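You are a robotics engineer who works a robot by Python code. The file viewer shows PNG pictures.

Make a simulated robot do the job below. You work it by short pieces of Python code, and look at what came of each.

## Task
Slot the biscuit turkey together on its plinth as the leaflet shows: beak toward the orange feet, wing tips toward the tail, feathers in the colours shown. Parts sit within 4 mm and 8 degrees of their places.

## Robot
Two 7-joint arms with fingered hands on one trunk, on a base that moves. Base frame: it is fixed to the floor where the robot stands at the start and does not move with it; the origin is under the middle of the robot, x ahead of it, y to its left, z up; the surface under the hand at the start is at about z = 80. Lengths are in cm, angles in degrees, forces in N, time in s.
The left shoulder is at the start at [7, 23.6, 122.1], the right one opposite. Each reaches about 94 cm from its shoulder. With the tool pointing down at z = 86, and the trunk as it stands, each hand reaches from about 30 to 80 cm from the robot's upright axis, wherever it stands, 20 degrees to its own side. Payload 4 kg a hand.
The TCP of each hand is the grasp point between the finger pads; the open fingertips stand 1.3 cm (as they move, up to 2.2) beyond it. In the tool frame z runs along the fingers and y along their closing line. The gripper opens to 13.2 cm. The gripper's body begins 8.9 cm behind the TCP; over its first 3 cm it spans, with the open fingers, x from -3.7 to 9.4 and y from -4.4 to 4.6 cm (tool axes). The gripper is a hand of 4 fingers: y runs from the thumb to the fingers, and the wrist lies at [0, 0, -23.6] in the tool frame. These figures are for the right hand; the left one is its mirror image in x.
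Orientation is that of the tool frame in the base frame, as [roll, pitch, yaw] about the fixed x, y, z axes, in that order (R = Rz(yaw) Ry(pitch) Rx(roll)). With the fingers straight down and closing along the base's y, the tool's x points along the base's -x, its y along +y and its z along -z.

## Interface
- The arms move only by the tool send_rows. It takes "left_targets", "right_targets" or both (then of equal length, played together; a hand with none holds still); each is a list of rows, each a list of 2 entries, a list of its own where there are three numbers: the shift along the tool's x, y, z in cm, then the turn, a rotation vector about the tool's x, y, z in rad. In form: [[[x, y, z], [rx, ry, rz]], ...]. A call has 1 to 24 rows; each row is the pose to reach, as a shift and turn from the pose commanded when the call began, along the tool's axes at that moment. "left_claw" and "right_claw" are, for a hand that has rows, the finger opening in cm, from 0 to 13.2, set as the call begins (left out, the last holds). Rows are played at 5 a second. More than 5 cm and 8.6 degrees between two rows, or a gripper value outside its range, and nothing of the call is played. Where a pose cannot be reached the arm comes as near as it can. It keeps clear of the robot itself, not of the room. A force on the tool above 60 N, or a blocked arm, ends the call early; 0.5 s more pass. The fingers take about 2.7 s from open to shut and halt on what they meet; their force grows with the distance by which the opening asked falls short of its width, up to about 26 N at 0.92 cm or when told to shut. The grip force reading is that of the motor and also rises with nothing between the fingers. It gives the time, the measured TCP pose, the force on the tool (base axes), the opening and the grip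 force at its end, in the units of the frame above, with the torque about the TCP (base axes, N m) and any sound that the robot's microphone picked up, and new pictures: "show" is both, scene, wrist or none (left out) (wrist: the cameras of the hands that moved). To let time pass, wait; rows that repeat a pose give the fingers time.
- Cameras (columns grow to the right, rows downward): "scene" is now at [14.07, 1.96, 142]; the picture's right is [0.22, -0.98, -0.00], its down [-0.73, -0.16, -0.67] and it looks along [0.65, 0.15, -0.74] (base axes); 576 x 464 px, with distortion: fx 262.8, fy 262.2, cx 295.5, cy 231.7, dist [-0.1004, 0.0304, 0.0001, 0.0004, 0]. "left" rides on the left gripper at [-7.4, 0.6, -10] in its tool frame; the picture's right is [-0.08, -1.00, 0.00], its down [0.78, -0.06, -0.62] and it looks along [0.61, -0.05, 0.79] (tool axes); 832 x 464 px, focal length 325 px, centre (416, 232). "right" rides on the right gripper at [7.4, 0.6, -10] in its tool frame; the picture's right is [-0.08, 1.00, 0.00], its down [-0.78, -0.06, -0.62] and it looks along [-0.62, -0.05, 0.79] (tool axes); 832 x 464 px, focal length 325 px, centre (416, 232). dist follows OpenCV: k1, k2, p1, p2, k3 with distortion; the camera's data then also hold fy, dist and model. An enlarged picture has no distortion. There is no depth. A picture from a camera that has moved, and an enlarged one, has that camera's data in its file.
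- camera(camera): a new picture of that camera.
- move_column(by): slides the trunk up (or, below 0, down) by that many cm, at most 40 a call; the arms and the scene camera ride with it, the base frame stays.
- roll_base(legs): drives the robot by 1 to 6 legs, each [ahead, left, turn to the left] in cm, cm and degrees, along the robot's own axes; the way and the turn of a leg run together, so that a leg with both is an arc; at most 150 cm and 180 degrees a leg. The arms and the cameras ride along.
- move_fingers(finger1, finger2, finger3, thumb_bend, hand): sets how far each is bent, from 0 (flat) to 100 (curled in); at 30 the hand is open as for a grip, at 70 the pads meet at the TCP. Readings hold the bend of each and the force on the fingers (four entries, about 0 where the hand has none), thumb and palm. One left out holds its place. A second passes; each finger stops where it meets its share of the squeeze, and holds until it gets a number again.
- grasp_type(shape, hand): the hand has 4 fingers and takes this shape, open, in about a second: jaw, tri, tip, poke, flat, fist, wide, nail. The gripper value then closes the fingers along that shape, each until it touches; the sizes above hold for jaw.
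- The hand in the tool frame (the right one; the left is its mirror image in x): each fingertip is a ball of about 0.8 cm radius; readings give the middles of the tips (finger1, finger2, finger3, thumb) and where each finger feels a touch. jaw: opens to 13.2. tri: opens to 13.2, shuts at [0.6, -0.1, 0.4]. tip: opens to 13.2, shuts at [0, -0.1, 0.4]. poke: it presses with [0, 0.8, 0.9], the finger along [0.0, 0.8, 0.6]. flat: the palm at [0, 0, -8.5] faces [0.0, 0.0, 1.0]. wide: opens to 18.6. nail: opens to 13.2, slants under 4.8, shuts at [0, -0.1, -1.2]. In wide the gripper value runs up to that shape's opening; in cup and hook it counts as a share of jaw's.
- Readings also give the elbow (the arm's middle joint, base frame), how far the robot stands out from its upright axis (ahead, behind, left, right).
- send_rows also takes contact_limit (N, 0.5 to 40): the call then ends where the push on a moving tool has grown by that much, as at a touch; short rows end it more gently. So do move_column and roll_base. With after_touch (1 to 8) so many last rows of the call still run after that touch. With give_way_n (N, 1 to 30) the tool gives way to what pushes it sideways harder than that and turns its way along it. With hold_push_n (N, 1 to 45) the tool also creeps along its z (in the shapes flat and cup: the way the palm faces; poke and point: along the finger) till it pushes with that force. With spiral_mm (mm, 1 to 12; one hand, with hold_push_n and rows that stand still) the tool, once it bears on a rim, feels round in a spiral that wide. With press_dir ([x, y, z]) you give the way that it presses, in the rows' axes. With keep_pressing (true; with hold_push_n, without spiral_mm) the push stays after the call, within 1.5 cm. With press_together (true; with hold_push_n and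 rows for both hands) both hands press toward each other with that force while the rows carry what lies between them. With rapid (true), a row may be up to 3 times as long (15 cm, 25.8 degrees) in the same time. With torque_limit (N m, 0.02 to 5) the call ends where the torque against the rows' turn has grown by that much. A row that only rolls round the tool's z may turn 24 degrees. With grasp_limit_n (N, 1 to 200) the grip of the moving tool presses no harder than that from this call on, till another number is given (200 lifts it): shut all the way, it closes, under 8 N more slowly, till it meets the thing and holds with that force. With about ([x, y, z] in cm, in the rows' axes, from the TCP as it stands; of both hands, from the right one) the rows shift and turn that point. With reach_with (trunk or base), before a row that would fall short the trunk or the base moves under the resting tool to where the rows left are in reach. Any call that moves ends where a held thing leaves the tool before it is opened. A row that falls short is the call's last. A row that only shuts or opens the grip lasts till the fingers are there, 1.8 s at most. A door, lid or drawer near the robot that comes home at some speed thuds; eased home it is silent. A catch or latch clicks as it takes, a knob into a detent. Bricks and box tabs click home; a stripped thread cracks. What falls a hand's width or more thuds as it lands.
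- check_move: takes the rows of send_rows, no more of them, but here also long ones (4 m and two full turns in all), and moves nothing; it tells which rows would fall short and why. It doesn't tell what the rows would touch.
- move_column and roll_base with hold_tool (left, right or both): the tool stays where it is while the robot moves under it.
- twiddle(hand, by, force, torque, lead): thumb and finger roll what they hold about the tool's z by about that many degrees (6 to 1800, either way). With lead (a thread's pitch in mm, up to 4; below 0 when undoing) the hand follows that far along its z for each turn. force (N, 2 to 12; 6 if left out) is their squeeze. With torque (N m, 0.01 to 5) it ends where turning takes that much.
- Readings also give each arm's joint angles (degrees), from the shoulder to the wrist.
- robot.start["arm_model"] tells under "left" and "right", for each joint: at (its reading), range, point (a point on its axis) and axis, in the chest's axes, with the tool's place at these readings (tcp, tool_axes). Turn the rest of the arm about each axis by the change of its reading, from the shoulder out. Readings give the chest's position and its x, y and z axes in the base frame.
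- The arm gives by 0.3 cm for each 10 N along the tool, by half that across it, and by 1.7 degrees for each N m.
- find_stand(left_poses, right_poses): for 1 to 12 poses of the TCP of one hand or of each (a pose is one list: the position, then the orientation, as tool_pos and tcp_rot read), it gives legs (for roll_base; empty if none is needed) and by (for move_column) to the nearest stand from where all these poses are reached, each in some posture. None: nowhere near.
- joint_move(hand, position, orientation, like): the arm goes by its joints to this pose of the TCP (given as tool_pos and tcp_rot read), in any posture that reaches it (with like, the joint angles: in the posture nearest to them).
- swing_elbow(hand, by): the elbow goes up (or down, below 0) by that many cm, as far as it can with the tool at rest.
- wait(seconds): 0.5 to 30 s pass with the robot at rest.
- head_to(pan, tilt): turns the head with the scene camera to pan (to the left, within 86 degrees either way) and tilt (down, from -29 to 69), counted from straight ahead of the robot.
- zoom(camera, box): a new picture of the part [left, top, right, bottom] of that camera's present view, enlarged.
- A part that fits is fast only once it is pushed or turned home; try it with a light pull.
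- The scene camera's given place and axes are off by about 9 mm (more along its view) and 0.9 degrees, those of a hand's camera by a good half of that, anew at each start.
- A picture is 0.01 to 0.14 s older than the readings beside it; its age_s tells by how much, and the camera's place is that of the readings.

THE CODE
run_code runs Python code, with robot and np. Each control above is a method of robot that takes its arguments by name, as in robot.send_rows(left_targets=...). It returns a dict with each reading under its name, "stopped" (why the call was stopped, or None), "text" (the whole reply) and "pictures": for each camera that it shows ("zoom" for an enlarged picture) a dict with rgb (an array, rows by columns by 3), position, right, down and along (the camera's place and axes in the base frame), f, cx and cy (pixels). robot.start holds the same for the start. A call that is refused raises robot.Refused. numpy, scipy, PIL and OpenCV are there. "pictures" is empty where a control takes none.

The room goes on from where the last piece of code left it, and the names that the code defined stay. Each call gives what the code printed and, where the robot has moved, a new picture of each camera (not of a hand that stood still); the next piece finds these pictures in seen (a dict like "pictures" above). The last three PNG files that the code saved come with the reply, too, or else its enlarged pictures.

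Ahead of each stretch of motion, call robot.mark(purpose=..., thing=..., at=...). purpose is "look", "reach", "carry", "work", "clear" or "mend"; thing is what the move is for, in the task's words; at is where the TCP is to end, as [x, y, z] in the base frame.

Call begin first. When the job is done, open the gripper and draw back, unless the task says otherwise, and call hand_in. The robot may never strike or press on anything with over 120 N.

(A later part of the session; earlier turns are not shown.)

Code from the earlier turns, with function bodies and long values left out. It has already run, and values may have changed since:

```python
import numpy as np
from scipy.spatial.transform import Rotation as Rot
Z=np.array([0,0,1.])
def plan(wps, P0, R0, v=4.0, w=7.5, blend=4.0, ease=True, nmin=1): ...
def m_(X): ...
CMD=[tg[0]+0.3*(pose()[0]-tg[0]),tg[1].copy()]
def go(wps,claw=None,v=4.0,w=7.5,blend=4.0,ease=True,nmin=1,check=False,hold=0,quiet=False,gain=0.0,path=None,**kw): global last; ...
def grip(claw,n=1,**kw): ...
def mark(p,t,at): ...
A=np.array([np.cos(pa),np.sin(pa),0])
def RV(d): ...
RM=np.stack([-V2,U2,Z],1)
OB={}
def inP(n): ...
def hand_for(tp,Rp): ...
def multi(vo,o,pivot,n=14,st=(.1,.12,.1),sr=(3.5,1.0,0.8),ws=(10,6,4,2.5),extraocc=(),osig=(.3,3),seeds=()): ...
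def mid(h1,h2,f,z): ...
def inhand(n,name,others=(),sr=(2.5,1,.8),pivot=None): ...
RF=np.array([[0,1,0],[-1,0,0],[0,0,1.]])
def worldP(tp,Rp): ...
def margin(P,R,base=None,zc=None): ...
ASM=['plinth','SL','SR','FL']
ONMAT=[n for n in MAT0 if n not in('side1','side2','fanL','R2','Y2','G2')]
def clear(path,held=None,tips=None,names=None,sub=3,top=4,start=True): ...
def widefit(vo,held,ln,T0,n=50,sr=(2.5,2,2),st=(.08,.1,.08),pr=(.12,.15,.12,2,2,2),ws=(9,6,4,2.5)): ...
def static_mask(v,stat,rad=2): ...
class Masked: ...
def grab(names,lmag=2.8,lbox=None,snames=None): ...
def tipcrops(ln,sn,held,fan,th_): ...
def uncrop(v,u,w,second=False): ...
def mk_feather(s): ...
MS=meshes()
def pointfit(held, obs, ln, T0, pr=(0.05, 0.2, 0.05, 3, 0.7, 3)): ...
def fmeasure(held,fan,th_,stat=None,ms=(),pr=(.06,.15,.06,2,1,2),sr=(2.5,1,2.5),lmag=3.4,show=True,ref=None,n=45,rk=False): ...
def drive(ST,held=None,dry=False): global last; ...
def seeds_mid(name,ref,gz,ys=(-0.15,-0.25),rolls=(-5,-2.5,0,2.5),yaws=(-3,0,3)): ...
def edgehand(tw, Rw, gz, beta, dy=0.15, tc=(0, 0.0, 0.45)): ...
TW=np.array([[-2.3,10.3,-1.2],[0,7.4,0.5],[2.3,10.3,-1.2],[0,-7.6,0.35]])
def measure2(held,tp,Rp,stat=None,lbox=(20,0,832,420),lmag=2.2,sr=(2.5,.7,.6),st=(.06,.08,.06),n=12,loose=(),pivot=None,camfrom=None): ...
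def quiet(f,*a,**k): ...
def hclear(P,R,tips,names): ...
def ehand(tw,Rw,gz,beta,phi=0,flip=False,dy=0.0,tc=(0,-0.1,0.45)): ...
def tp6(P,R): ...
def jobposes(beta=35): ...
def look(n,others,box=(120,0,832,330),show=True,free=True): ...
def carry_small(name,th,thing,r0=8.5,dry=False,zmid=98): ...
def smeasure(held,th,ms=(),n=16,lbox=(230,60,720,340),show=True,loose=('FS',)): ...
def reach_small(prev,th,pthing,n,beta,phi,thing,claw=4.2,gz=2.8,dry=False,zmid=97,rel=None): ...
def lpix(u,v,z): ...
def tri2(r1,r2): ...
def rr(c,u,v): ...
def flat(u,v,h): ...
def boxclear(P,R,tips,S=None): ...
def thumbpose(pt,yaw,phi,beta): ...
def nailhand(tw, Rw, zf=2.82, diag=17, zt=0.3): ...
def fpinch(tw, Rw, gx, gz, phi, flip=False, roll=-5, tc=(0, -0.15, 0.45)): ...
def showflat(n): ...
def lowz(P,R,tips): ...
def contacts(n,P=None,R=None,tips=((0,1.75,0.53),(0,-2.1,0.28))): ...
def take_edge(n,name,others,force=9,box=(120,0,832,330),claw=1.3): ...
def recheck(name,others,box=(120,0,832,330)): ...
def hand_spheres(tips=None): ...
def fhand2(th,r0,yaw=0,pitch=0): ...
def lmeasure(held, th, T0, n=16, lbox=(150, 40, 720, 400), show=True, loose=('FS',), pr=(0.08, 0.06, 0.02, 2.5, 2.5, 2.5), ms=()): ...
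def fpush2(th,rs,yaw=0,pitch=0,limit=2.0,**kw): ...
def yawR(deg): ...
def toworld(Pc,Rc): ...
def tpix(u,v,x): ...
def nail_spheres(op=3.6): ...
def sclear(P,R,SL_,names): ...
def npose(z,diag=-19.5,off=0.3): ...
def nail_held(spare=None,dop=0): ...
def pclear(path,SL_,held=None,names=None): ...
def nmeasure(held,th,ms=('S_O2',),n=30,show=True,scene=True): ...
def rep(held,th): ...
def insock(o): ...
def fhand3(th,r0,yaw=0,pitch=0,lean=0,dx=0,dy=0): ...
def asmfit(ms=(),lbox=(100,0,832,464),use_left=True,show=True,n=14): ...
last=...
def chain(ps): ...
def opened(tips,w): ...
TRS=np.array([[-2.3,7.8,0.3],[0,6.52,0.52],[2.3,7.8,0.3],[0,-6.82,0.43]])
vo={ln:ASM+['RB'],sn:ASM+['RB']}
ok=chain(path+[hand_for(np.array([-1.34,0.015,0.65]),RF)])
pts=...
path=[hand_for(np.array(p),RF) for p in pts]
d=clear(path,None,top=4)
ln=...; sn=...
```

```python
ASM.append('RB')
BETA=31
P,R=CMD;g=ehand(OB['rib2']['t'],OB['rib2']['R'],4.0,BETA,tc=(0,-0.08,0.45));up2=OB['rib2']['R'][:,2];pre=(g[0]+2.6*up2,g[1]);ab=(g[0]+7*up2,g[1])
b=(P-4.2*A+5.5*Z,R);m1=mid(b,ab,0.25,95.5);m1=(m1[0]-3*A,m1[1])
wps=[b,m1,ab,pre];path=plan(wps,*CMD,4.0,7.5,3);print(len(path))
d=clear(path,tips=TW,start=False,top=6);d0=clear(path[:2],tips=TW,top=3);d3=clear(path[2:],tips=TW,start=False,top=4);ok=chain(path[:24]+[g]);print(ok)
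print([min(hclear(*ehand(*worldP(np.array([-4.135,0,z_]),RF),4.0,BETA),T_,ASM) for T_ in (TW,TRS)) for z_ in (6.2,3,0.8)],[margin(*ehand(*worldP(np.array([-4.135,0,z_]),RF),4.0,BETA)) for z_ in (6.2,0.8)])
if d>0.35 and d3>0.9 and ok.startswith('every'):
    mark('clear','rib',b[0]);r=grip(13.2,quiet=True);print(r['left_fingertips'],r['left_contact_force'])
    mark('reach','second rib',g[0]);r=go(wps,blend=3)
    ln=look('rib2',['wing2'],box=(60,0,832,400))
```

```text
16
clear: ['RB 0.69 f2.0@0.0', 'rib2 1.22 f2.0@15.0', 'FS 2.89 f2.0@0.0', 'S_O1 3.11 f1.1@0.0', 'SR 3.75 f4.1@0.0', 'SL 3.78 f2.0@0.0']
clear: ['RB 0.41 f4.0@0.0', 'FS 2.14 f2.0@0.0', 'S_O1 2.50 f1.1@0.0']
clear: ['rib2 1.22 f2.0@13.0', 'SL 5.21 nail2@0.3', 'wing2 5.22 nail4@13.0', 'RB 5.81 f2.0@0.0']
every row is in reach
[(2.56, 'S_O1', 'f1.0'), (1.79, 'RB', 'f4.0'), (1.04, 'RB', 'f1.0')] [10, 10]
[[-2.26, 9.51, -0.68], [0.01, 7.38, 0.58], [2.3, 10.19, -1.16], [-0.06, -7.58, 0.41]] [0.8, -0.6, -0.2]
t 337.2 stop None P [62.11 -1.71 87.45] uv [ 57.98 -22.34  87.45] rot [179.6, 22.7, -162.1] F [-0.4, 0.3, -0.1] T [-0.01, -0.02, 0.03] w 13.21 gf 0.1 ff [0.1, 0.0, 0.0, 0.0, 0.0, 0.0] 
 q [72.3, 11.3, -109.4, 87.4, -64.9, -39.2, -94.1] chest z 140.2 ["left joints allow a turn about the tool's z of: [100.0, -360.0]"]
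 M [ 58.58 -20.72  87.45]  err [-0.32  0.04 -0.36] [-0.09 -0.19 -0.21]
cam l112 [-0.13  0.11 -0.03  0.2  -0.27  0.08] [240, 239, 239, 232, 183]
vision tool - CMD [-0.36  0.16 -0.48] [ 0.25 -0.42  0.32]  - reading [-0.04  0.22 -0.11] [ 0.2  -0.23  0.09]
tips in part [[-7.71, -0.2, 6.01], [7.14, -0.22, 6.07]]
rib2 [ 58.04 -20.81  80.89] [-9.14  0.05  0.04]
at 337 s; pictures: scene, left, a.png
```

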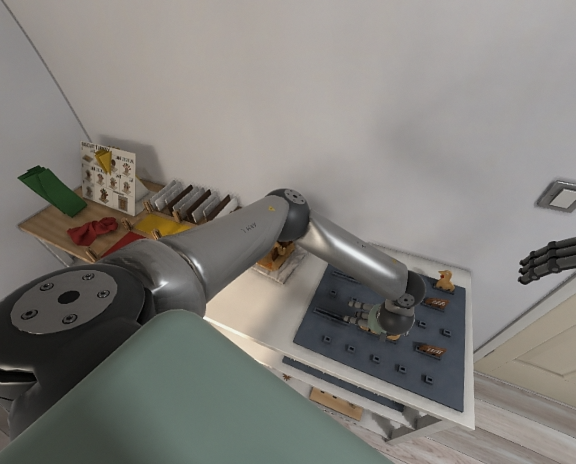

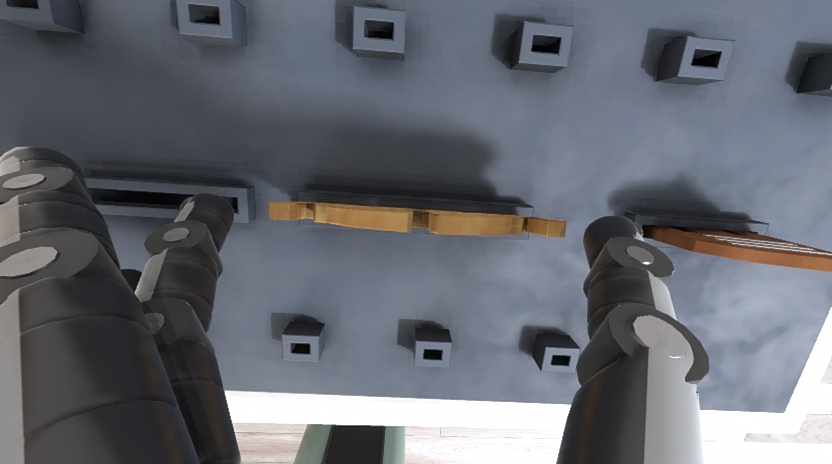

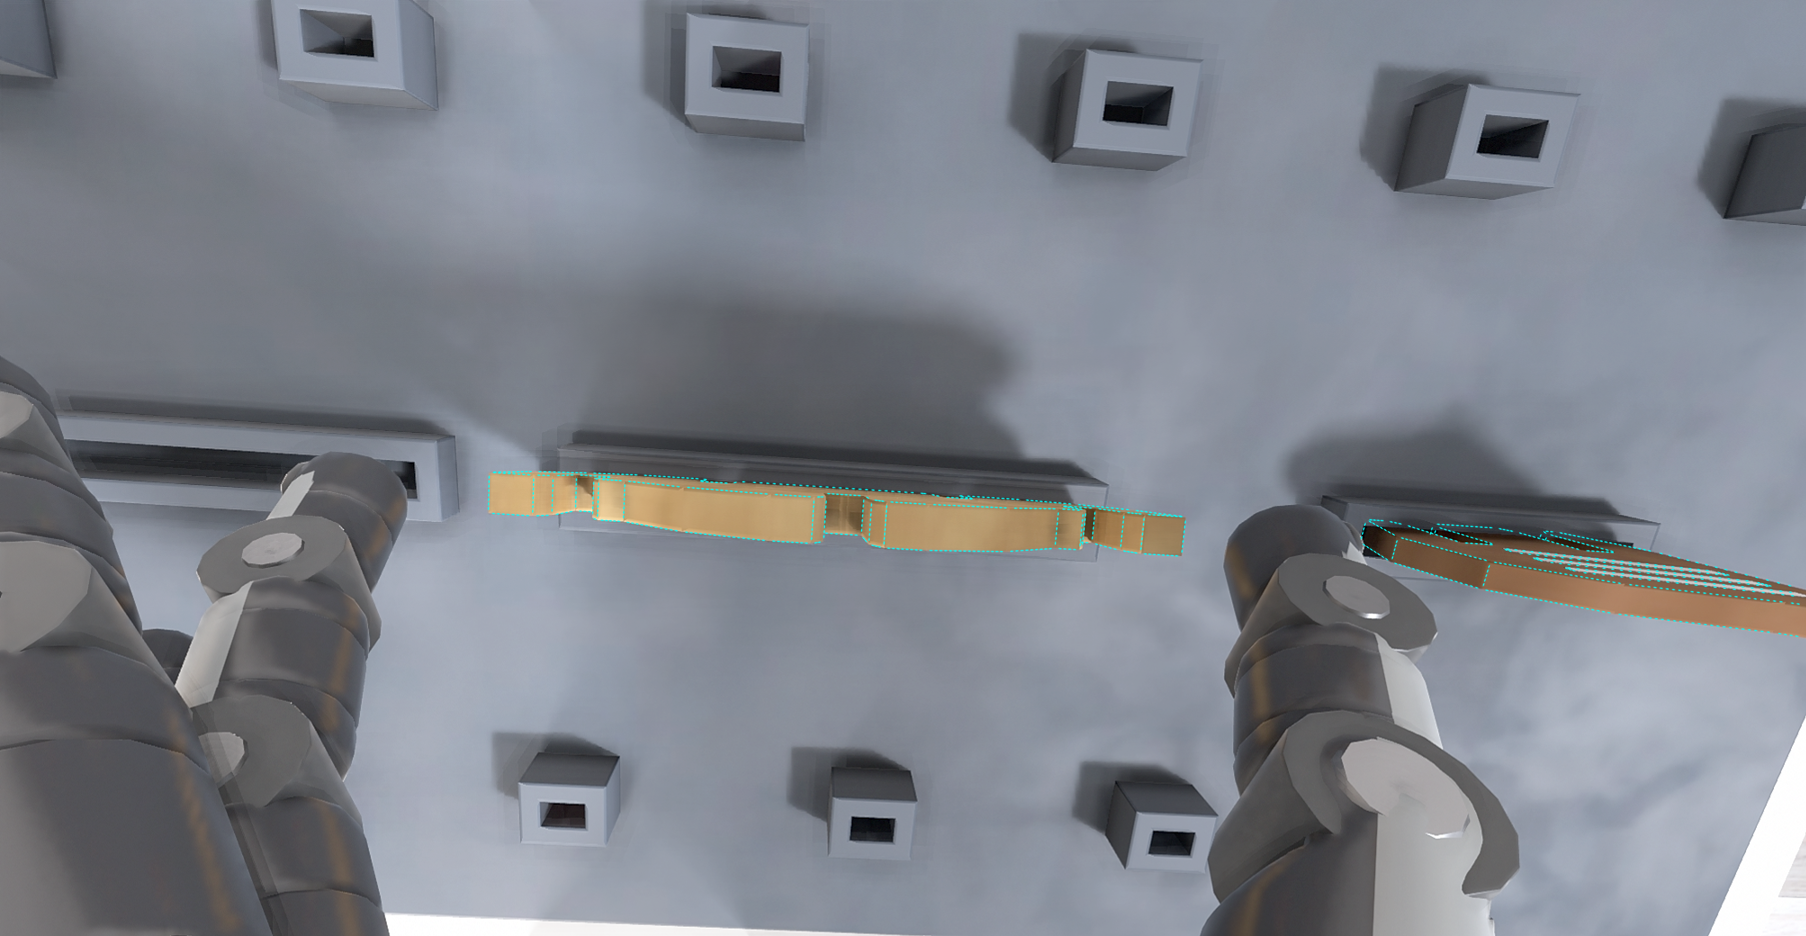

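```python
g=ehand(OB['rib2']['t'],OB['rib2']['R'],4.0,BETA,tc=(0,-0.08,0.45),dy=0.0)
print(m_(g[0]-CMD[0]))
r=go([g],claw=12.8,v=1.2)
print(r['left_fingertips'])
ln=look('rib2',['wing2'],box=(60,0,832,400),free=False,show=False)
```

```text
[-0.1  -0.24 -2.08]
t 338.6 stop None P [62.61 -1.84 85.55] uv [ 58.4  -22.63  85.55] rot [180.0, 21.4, -162.4] F [0.4, 0.5, 0.5] T [0.0, 0.04, 0.0] w 12.59 gf 0.1 ff [0.0, 0.0, 0.0, 0.0, 0.1, 0.0] 
 q [70.9, 10.7, -110.4, 83.6, -61.0, -37.5, -98.3] chest z 140.2 ["left joints allow a turn about the tool's z of: [100.0, -360.0]"]
 M [ 59.01 -20.99  85.55]  err [ 0.51 -0.26  0.3 ] [0.17 0.46 0.29]
[[-2.34, 9.78, -0.8], [-0.02, 7.25, 0.54], [2.25, 10.22, -1.14], [-0.05, -7.4, 0.31]]
cam l113 [-0.16 -0.03 -0.18  0.2  -0.21  0.12] [416, 415, 415, 409, 404]
vision tool - CMD [ 0.37 -0.03  0.11] [-0.    0.21 -0.26]  - reading [-0.19  0.06 -0.19] [ 0.19 -0.22  0.08]
tips in part [[-7.19, 0.41, 4.1], [7.46, 0.26, 4.29]]
rib2 [ 58.04 -20.81  80.89] [-9.14  0.05  0.04]
at 339 s; pictures: scene, left, z.png
```

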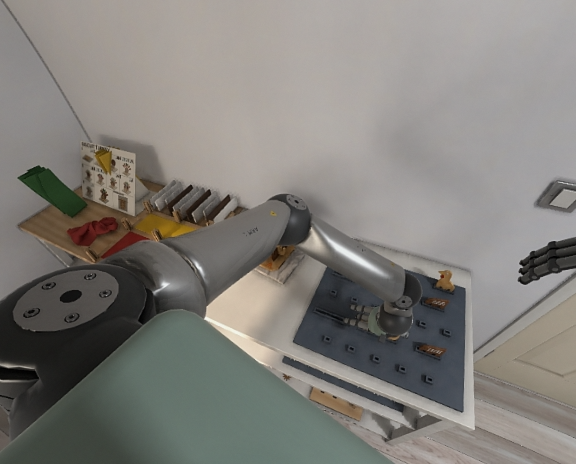

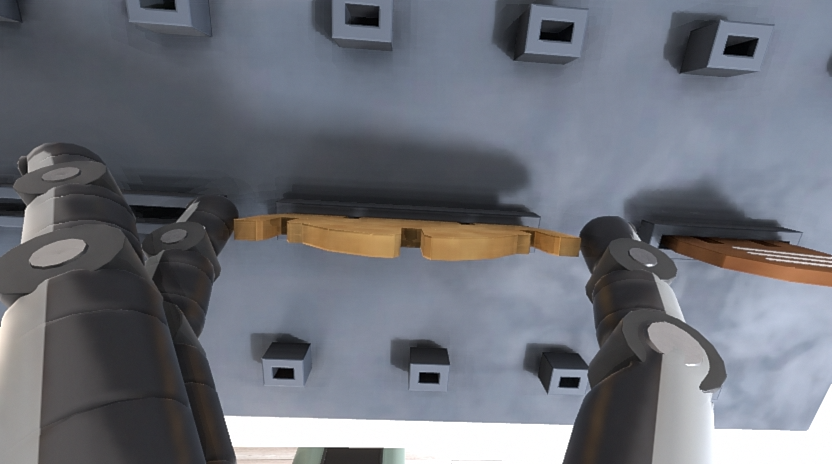

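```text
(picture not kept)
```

```python
P,R=CMD;Rr=OB['rib2']['R']
h=(P+Rr@np.array([-0.05,-0.3,-0.05]),R@RV(R.T@Z*0.3))
r=go([h],nmin=2)
print(r['left_fingertips'])
ln=look('rib2',['wing2'],box=(60,0,832,400),free=False,show=False)
```

```text
t 339.5 stop None P [62.19 -2.06 85.47] uv [ 57.94 -22.7   85.47] rot [180.0, 21.3, -161.8] F [-0.7, 0.4, 0.2] T [-0.05, -0.01, 0.0] w 12.6 gf 0.0 ff [0.0, 0.0, 0.1, 0.1, 0.0, 0.0] 
 q [70.7, 10.6, -110.2, 84.1, -61.7, -37.9, -97.2] chest z 140.2 ["left joints allow a turn about the tool's z of: [100.0, -360.0]"]
 M [ 58.55 -21.07  85.47]  err [ 0.   -0.25  0.11] [ 0.03  0.36 -0.25]
[[-2.29, 10.08, -1.07], [-0.02, 7.25, 0.54], [2.25, 10.22, -1.14], [-0.05, -7.4, 0.31]]
cam l114 [-0.06  0.1  -0.15  0.13 -0.22  0.08] [415, 414, 414, 410, 171]
vision tool - CMD [-0.03 -0.06  0.06] [-0.08  0.11  0.19]  - reading [-0.1   0.18 -0.05] [ 0.15 -0.2  -0.03]
tips in part [[-7.19, -0.0, 4.09], [7.46, -0.03, 4.31]]
rib2 [ 58.04 -20.81  80.89] [-9.14  0.05  0.04]
at 339 s; pictures: scene, left, z.png
```

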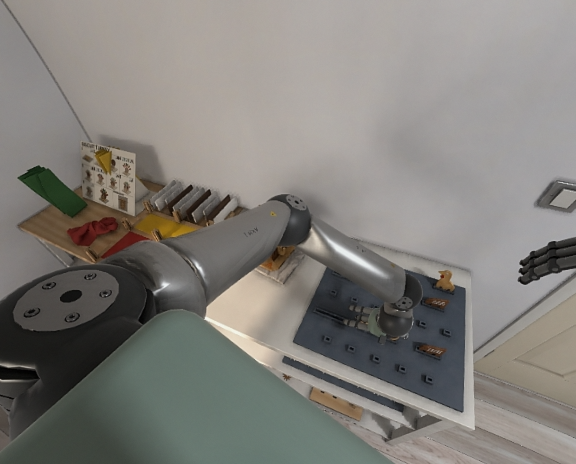

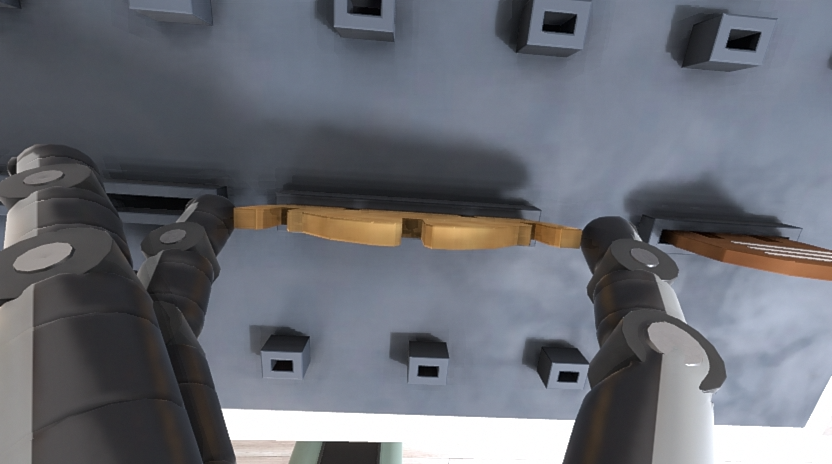

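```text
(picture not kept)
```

```python
r=grip(10.6,grasp_limit_n=16);print(last['left_fingertips'],last.get('left_touch'),last['left_bend'])
ln=inhand('rib2','RA',['wing2'],sr=(2,1,1))
print(m_(OB['RA']['t']),np.degrees(Rot.from_matrix(RM.T@OB['RA']['R']).as_rotvec()))
tips=np.array(last['left_fingertips']);print('tips in rib',np.round((CMD[0]+tips@CMD[1].T-OB['RA']['t'])@OB['RA']['R'],2))
if 'rib2' in ONMAT: ONMAT.remove('rib2')
P,R=CMD;dirn=(Z+OB['RA']['R'][:,2])/2;up=(P+5*dirn,R);hv=hand_for(np.array([-4.135,0,6.2]),RF);ab=hand_for(np.array([-5.5,-1.5,8.3]),RF);m1=hand_for(np.array([-10,-19,8.3]),RF)
m1=(m1[0],mid(up,ab,0.6,0)[1])
print([m_(p[0]) for p in (up,m1,ab,hv)])
wps=[up,m1,ab,hv];path=plan(wps,*CMD,4.0,7.5,3);print(len(path))
d=clear(path[1:],'RA',tips=TRS,top=6,start=False)
ok=chain(path[:24]+[hand_for(np.array([-4.135,0,z_]),RF) for z_ in (3.4,0.7)]);print(ok)
print(np.round([m_(p[0]-P) for p in path[:5]],2))
```

```text
t 340.8 stop None P [62.2  -2.07 85.48] uv [ 57.94 -22.71  85.48] rot [180.0, 21.3, -161.8] F [0.5, -0.5, 0.8] T [-0.01, 0.03, -0.01] w 11.63 gf 16.3 ff [0.1, 16.3, 0.0, 0.0, 16.7, 0.1] 
 q [70.7, 10.6, -110.1, 84.1, -61.7, -37.8, -97.1] chest z 140.2 ["left joints allow a turn about the tool's z of: [100.0, -360.0]"]
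 M [ 58.55 -21.09  85.48]  err [ 0.05 -0.21  0.06] [ 0.06  0.23 -0.06]
[[-2.37, 8.95, -0.26], [-0.06, 6.54, 0.48], [2.29, 9.11, -0.28], [0.05, -6.8, 0.32]] [None, [-0.05, 6.06, 0.46], None, [0.04, -6.1, 0.0]] [14.0, 35.0, 13.0, 34.0]
cam l115 [-0.01  0.14 -0.12  0.07 -0.03  0.06] [135, 65, 56, 39, 30]
multi RA [(196, np.float64(0.0)), (170, np.float64(0.03)), (169, np.float64(0.03)), (169, np.float64(0.03)), (169, np.float64(0.04)), (168, np.float64(0.13))]
vision tool - CMD [0.02 0.02 0.05] [-0.06  0.2  -0.02]  - reading [-0.09  0.21 -0.01] [ 0.08  0.   -0.05]
in tool [ 2.11 -0.07  4.04] up [-0.51  0.   -0.86] x [ 0. -1. -0.]
[ 58.03 -20.93  80.94] [-9.53 -0.06 -0.  ]
tips in rib [[-9.02  1.6   6.  ]
 [-6.6   0.01  4.18]
 [-9.16 -2.41  3.63]
 [ 6.74 -0.11  4.23]]
[array([ 58.94, -20.86,  90.43]), array([63.36,  6.54, 95.18]), array([70.  , 23.35, 95.19]), array([71.54, 24.67, 93.09])]
15
clear: ['SL 1.07 held@13.0', 'SR 1.08 held@13.0', 'RB 2.00 held@13.0', 'S_O1 2.62 f1.0@13.0', 'S_P2 3.71 f1.0@12.7', 'S_O2 4.44 f4.0@13.0']
every row is in reach
[[ 0.12  0.    1.44]
 [ 0.47  0.59  4.55]
 [ 1.1   4.27  5.7 ]
 [ 1.73  8.14  6.37]
 [ 2.35 12.02  7.05]]
at 341 s; pictures: scene, left, a.png
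```

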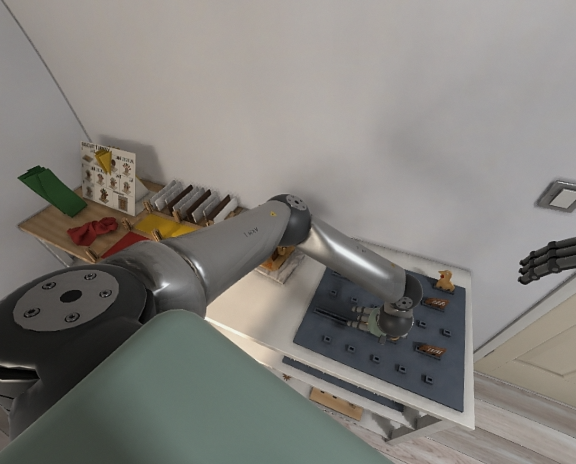

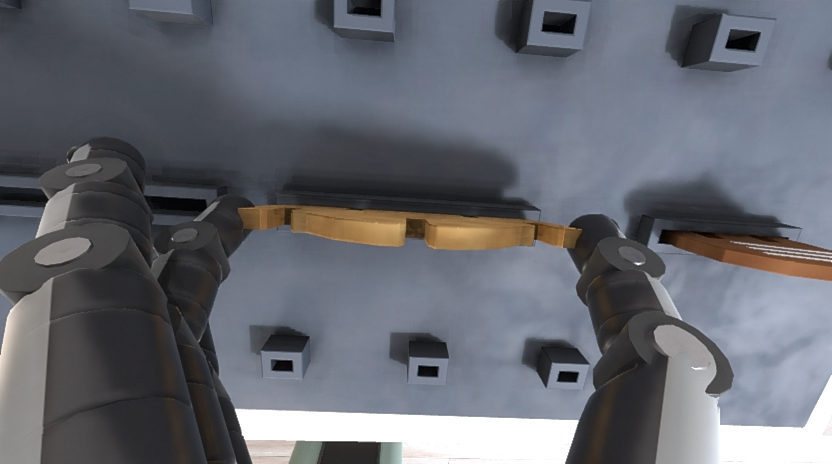

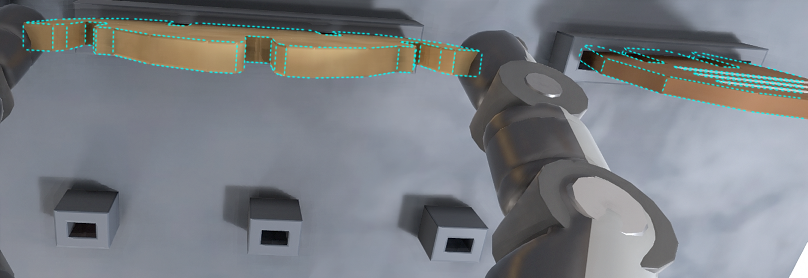

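```python
if d>0.6 and ok.startswith('every'):
    mark('carry','second rib',hv[0]);r=go(wps,blend=3);print(r['left_fingertips'],r.get('left_touch'))
    ln,sn=measure2('RA',None,RF,loose=['SL','SR','RB'])
```

```text
t 344.3 stop None P [60.59 45.66 93.22] uv [72.36 22.82 93.22] rot [179.9, 30.9, -169.1] F [1.0, -0.6, -0.4] T [-0.04, 0.0, -0.01] w 11.67 gf 16.1 ff [0.0, 16.0, 0.1, 0.1, 16.0, 0.0] 
 q [80.3, 73.6, -116.4, 91.5, -24.6, -14.0, -163.5] chest z 140.71 ["left joints allow a turn about the tool's z of: [10.0, -340.0]"]
 M [71.69 24.83 93.22]  err [0.15 0.16 0.13] [ 0.08 -0.    0.07]
[[-2.31, 7.78, 0.4], [-0.06, 6.54, 0.48], [2.23, 7.92, 0.28], [0.05, -6.8, 0.32]] [None, [0.01, 6.12, 0.53], None, [-0.02, -6.06, 0.1]]
cam l116 [ 0.06 -0.01 -0.12  0.13  0.02  0.18] [703, 702, 702, 702, 694]
multi RA [(218, np.float64(0.0)), (217, np.float64(0.0)), (217, np.float64(0.0)), (217, np.float64(0.0)), (217, np.float64(0.0)), (217, np.float64(0.0))]
held in plinth [-3.88  0.11  6.42] rot [-0.14  0.14  0.07]
SL [ 0.04  2.61 -0.95] [0.17 0.08 0.21]
SR [ 0.04 -2.57 -0.96] [0.33 0.17 0.06]
RB [-1.37  0.05  0.78] [-0.04 -0.02 -0.  ]
vision tool - CMD [0.23 0.16 0.22] [0.03 0.11 0.14]  - reading [ 0.13 -0.04  0.09] [0.06 0.12 0.24]
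in tool [ 2.1  -0.08  4.04] up [-0.51  0.01 -0.86] x [ 0.   -1.   -0.01]
at 344 s; pictures: scene, left, a.png, b.png
```

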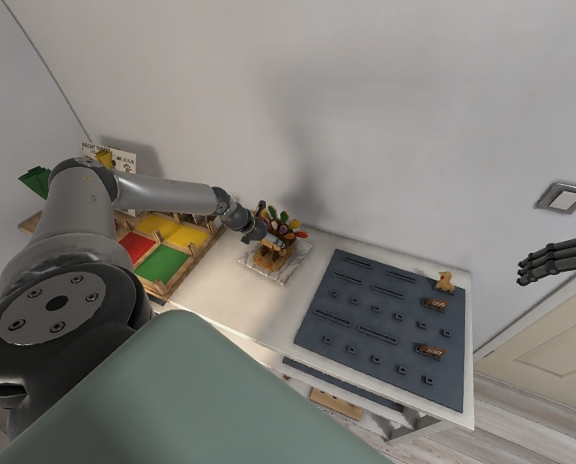

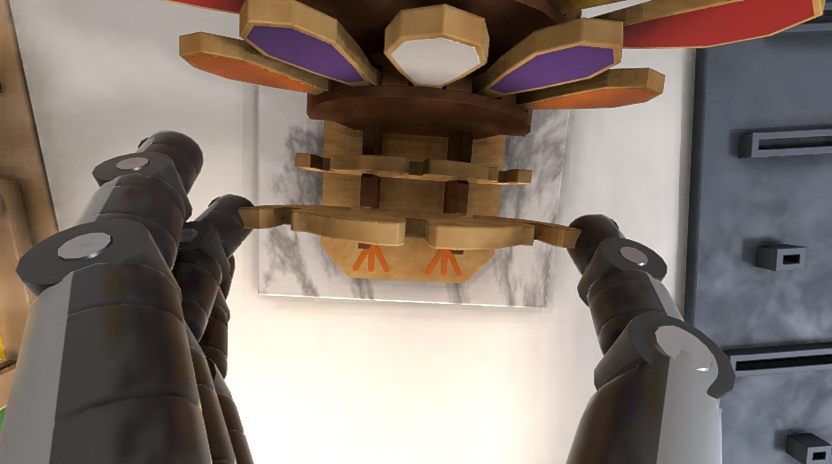

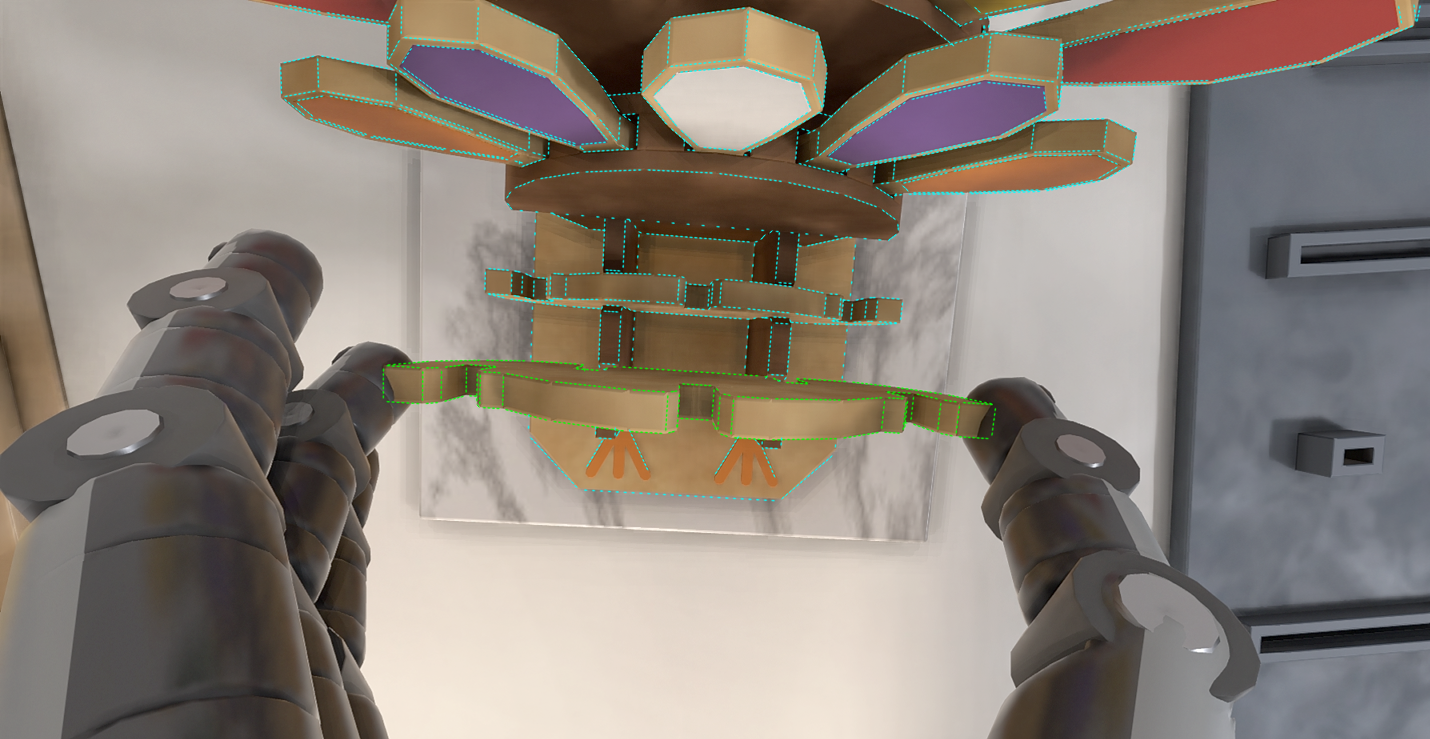

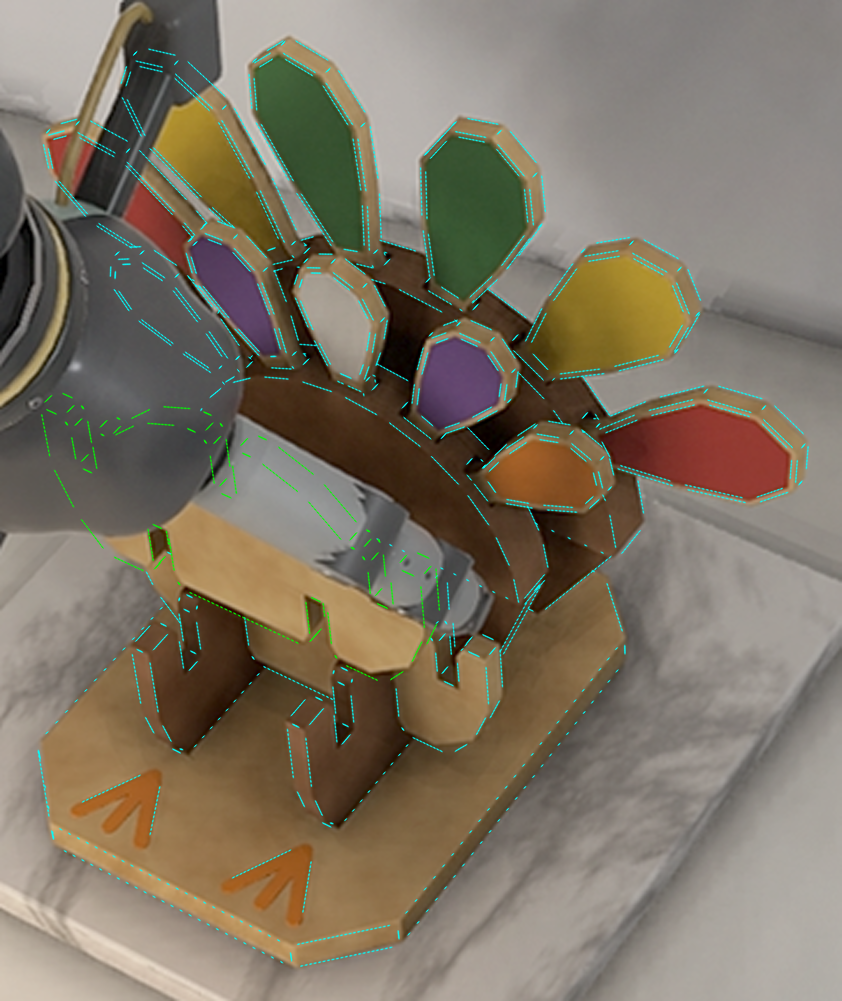

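```python
pts=[(-4.02,0.06,6.25),(-4.06,0.05,5.9),(-4.07,0.05,5.5),(-4.07,0.05,5.1),(-4.07,0.05,4.7),(-4.07,0.05,4.25),(-4.07,0.05,3.8),(-4.07,0.05,3.5)]
path=[hand_for(np.array(p),RF) for p in pts]
d=clear(path,None,top=4)
ok=chain(path+[hand_for(np.array([-4.135,0.015,0.65]),RF)]);print(ok)
if d>0.4 and ok.startswith('every'):
    mark('work','second rib',hand_for(np.array([-4.135,0.015,0.8]),RF)[0])
    r=go([path[-1]],path=path,contact_limit=3)
    ln,sn=measure2('RA',None,RF,loose=['SL','SR','RB'],n=6)
```

```text
clear: ['RB 2.18 nail2@8.0', 'S_O1 2.33 f1.0@0.0', 'FS 3.49 f1.0@8.0', 'S_P2 3.54 f1.0@0.0']
every row is in reach
t 347.0 stop None P [60.37 45.26 90.47] uv [72.02 22.51 90.47] rot [179.8, 31.1, -169.2] F [0.3, 0.1, 0.3] T [0.0, -0.04, 0.01] w 11.67 gf 15.7 ff [0.0, 16.0, 0.0, 0.0, 15.9, 0.0] 
 q [79.8, 70.8, -121.5, 89.3, -19.2, -14.1, -162.3] chest z 140.43 ["left joints allow a turn about the tool's z of: [10.0, -350.0]"]
 M [71.36 24.51 90.47]  err [-0.24 -0.19  0.08] [ 0.23 -0.17  0.12]
cam l117 [ 0.09 -0.04  0.07  0.19  0.18  0.04] [666, 664, 661, 659, 659]
multi RA [(222, np.float64(0.0)), (222, np.float64(0.0)), (222, np.float64(0.0)), (222, np.float64(0.0)), (222, np.float64(0.0)), (96, np.float64(0.14))]
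held in plinth [-4.2  -0.18  3.57] rot [ 0.06  0.05 -0.19]
SL [ 0.04  2.62 -0.96] [0.1  0.1  0.03]
SR [ 0.02 -2.57 -0.96] [ 0.27  0.15 -0.05]
RB [-1.38  0.07  0.78] [ 0.14  0.1  -0.23]
vision tool - CMD [-0.08 -0.25  0.07] [ 0.09  0.05 -0.19]  - reading [ 0.09  0.   -0.  ] [0.19 0.24 0.03]
in tool [ 2.11 -0.08  4.04] up [-0.51  0.01 -0.86] x [ 0.   -1.   -0.01]
at 347 s; pictures: scene, left, a.png, b.png
```

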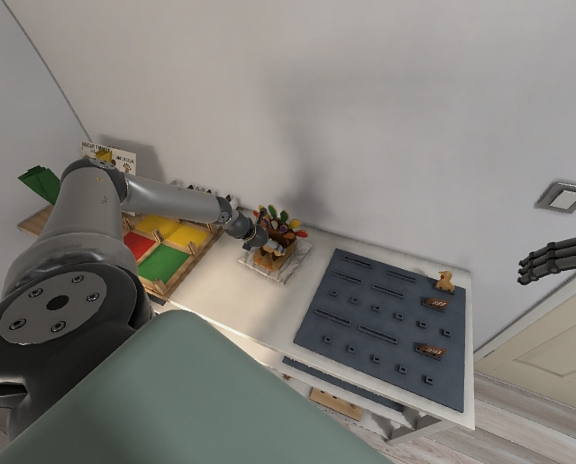

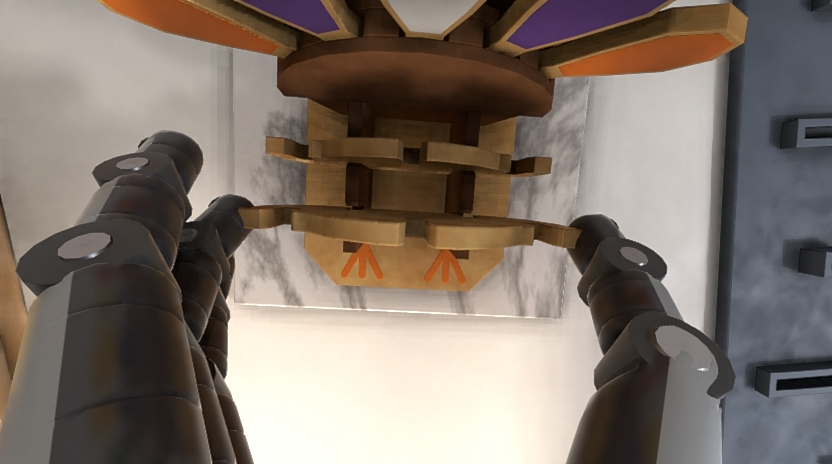

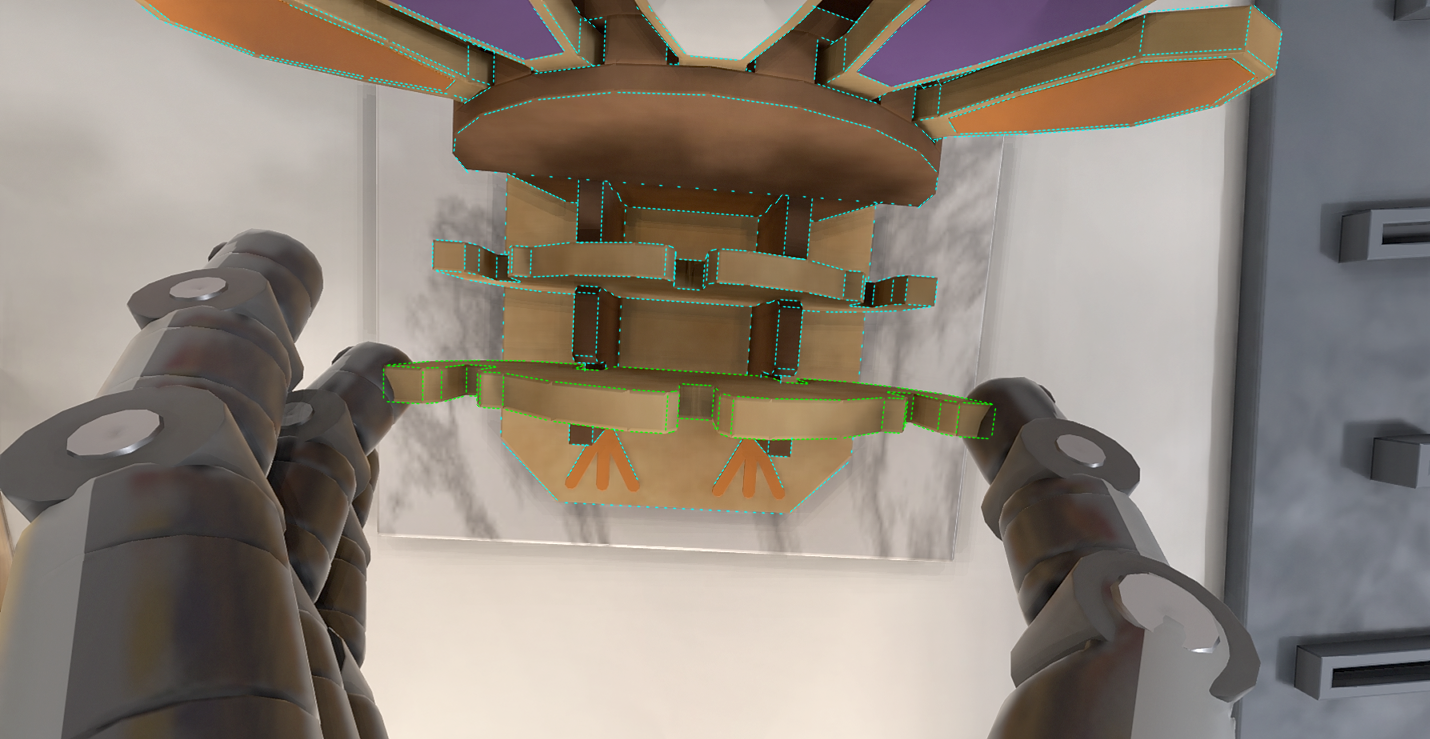

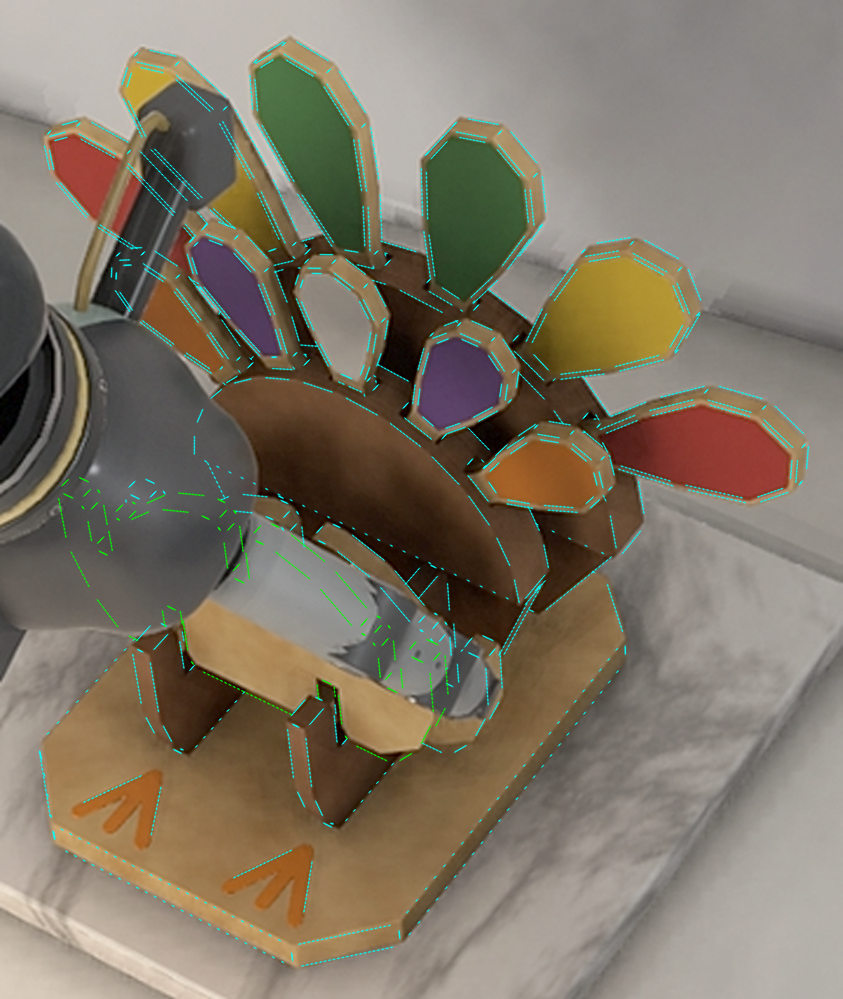

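```python
pts=[(-4.16,-0.05,3.5),(-4.15,-0.04,3.2),(-4.15,-0.03,2.9),(-4.15,-0.03,2.55),(-4.15,-0.03,2.15),(-4.15,-0.03,1.75),(-4.15,-0.03,1.35),(-4.15,-0.03,1.0),(-4.15,-0.03,0.78),(-4.15,-0.03,0.62)]
path=[hand_for(np.array(p),RF) for p in pts]
d=clear(path,None,top=4)
if d>0.3:
    r=go([path[-1]],path=path,contact_limit=4)
    ln,sn=measure2('RA',None,RF,loose=['SL','SR','RB'],n=6)
```

```text
clear: ['RB 0.92 f1.0@10.0', 'S_O1 2.71 f1.0@0.0', 'SR 2.76 f4.1@10.0', 'SL 2.82 f2.1@10.0']
t 349.7 stop stopped in row 10 (left hand): the force on the tool changed by as much as was asked; the commanded pose now lies on the row's line, as far along as the tool got P [60.28 45.35 87.7 ] uv [71.96 22.63 87.7 ] rot [179.8, 31.1, -169.2] F [0.1, 0.6, 1.1] T [0.02, 0.0, -0.03] w 11.64 gf 16.4 ff [0.1, 16.2, 0.0, 0.1, 16.0, 0.0] 
 q [75.7, 67.9, -121.9, 85.3, -15.0, -13.1, -162.1] chest z 140.43 ["left joints allow a turn about the tool's z of: [20.0, -360.0]", "stopped in row 10 (left hand): the force on the tool changed by as much as was asked; the commanded pose now lies on the row's line, as far along as the tool got"]
 M [71.3  24.63 87.7 ]  err [-0.21 -0.01  0.19] [ 0.27 -0.16  0.09]
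cam l118 [0.17 0.07 0.06 0.05 0.29 0.05] [543, 542, 542, 541, 541]
multi RA [(216, np.float64(0.0)), (215, np.float64(0.0)), (215, np.float64(0.0)), (121, np.float64(0.02)), (80, np.float64(0.1)), (45, np.float64(0.35))]
held in plinth [-4.18 -0.03  0.77] rot [ 0.01 -0.14 -0.11]
SL [ 0.05  2.61 -0.97] [0.22 0.05 0.14]
SR [ 0.04 -2.58 -0.97] [0.22 0.04 0.13]
RB [-1.38  0.05  0.76] [ 0.08  0.07 -0.12]
vision tool - CMD [ 0.16  0.06 -0.05] [0.15 0.19 0.1 ]  - reading [ 0.16  0.06 -0.05] [0.15 0.19 0.1 ]
in tool [ 2.08 -0.08  4.03] up [-0.51  0.01 -0.86] x [ 0.   -1.   -0.01]
at 350 s; pictures: scene, left, a.png, b.png
```

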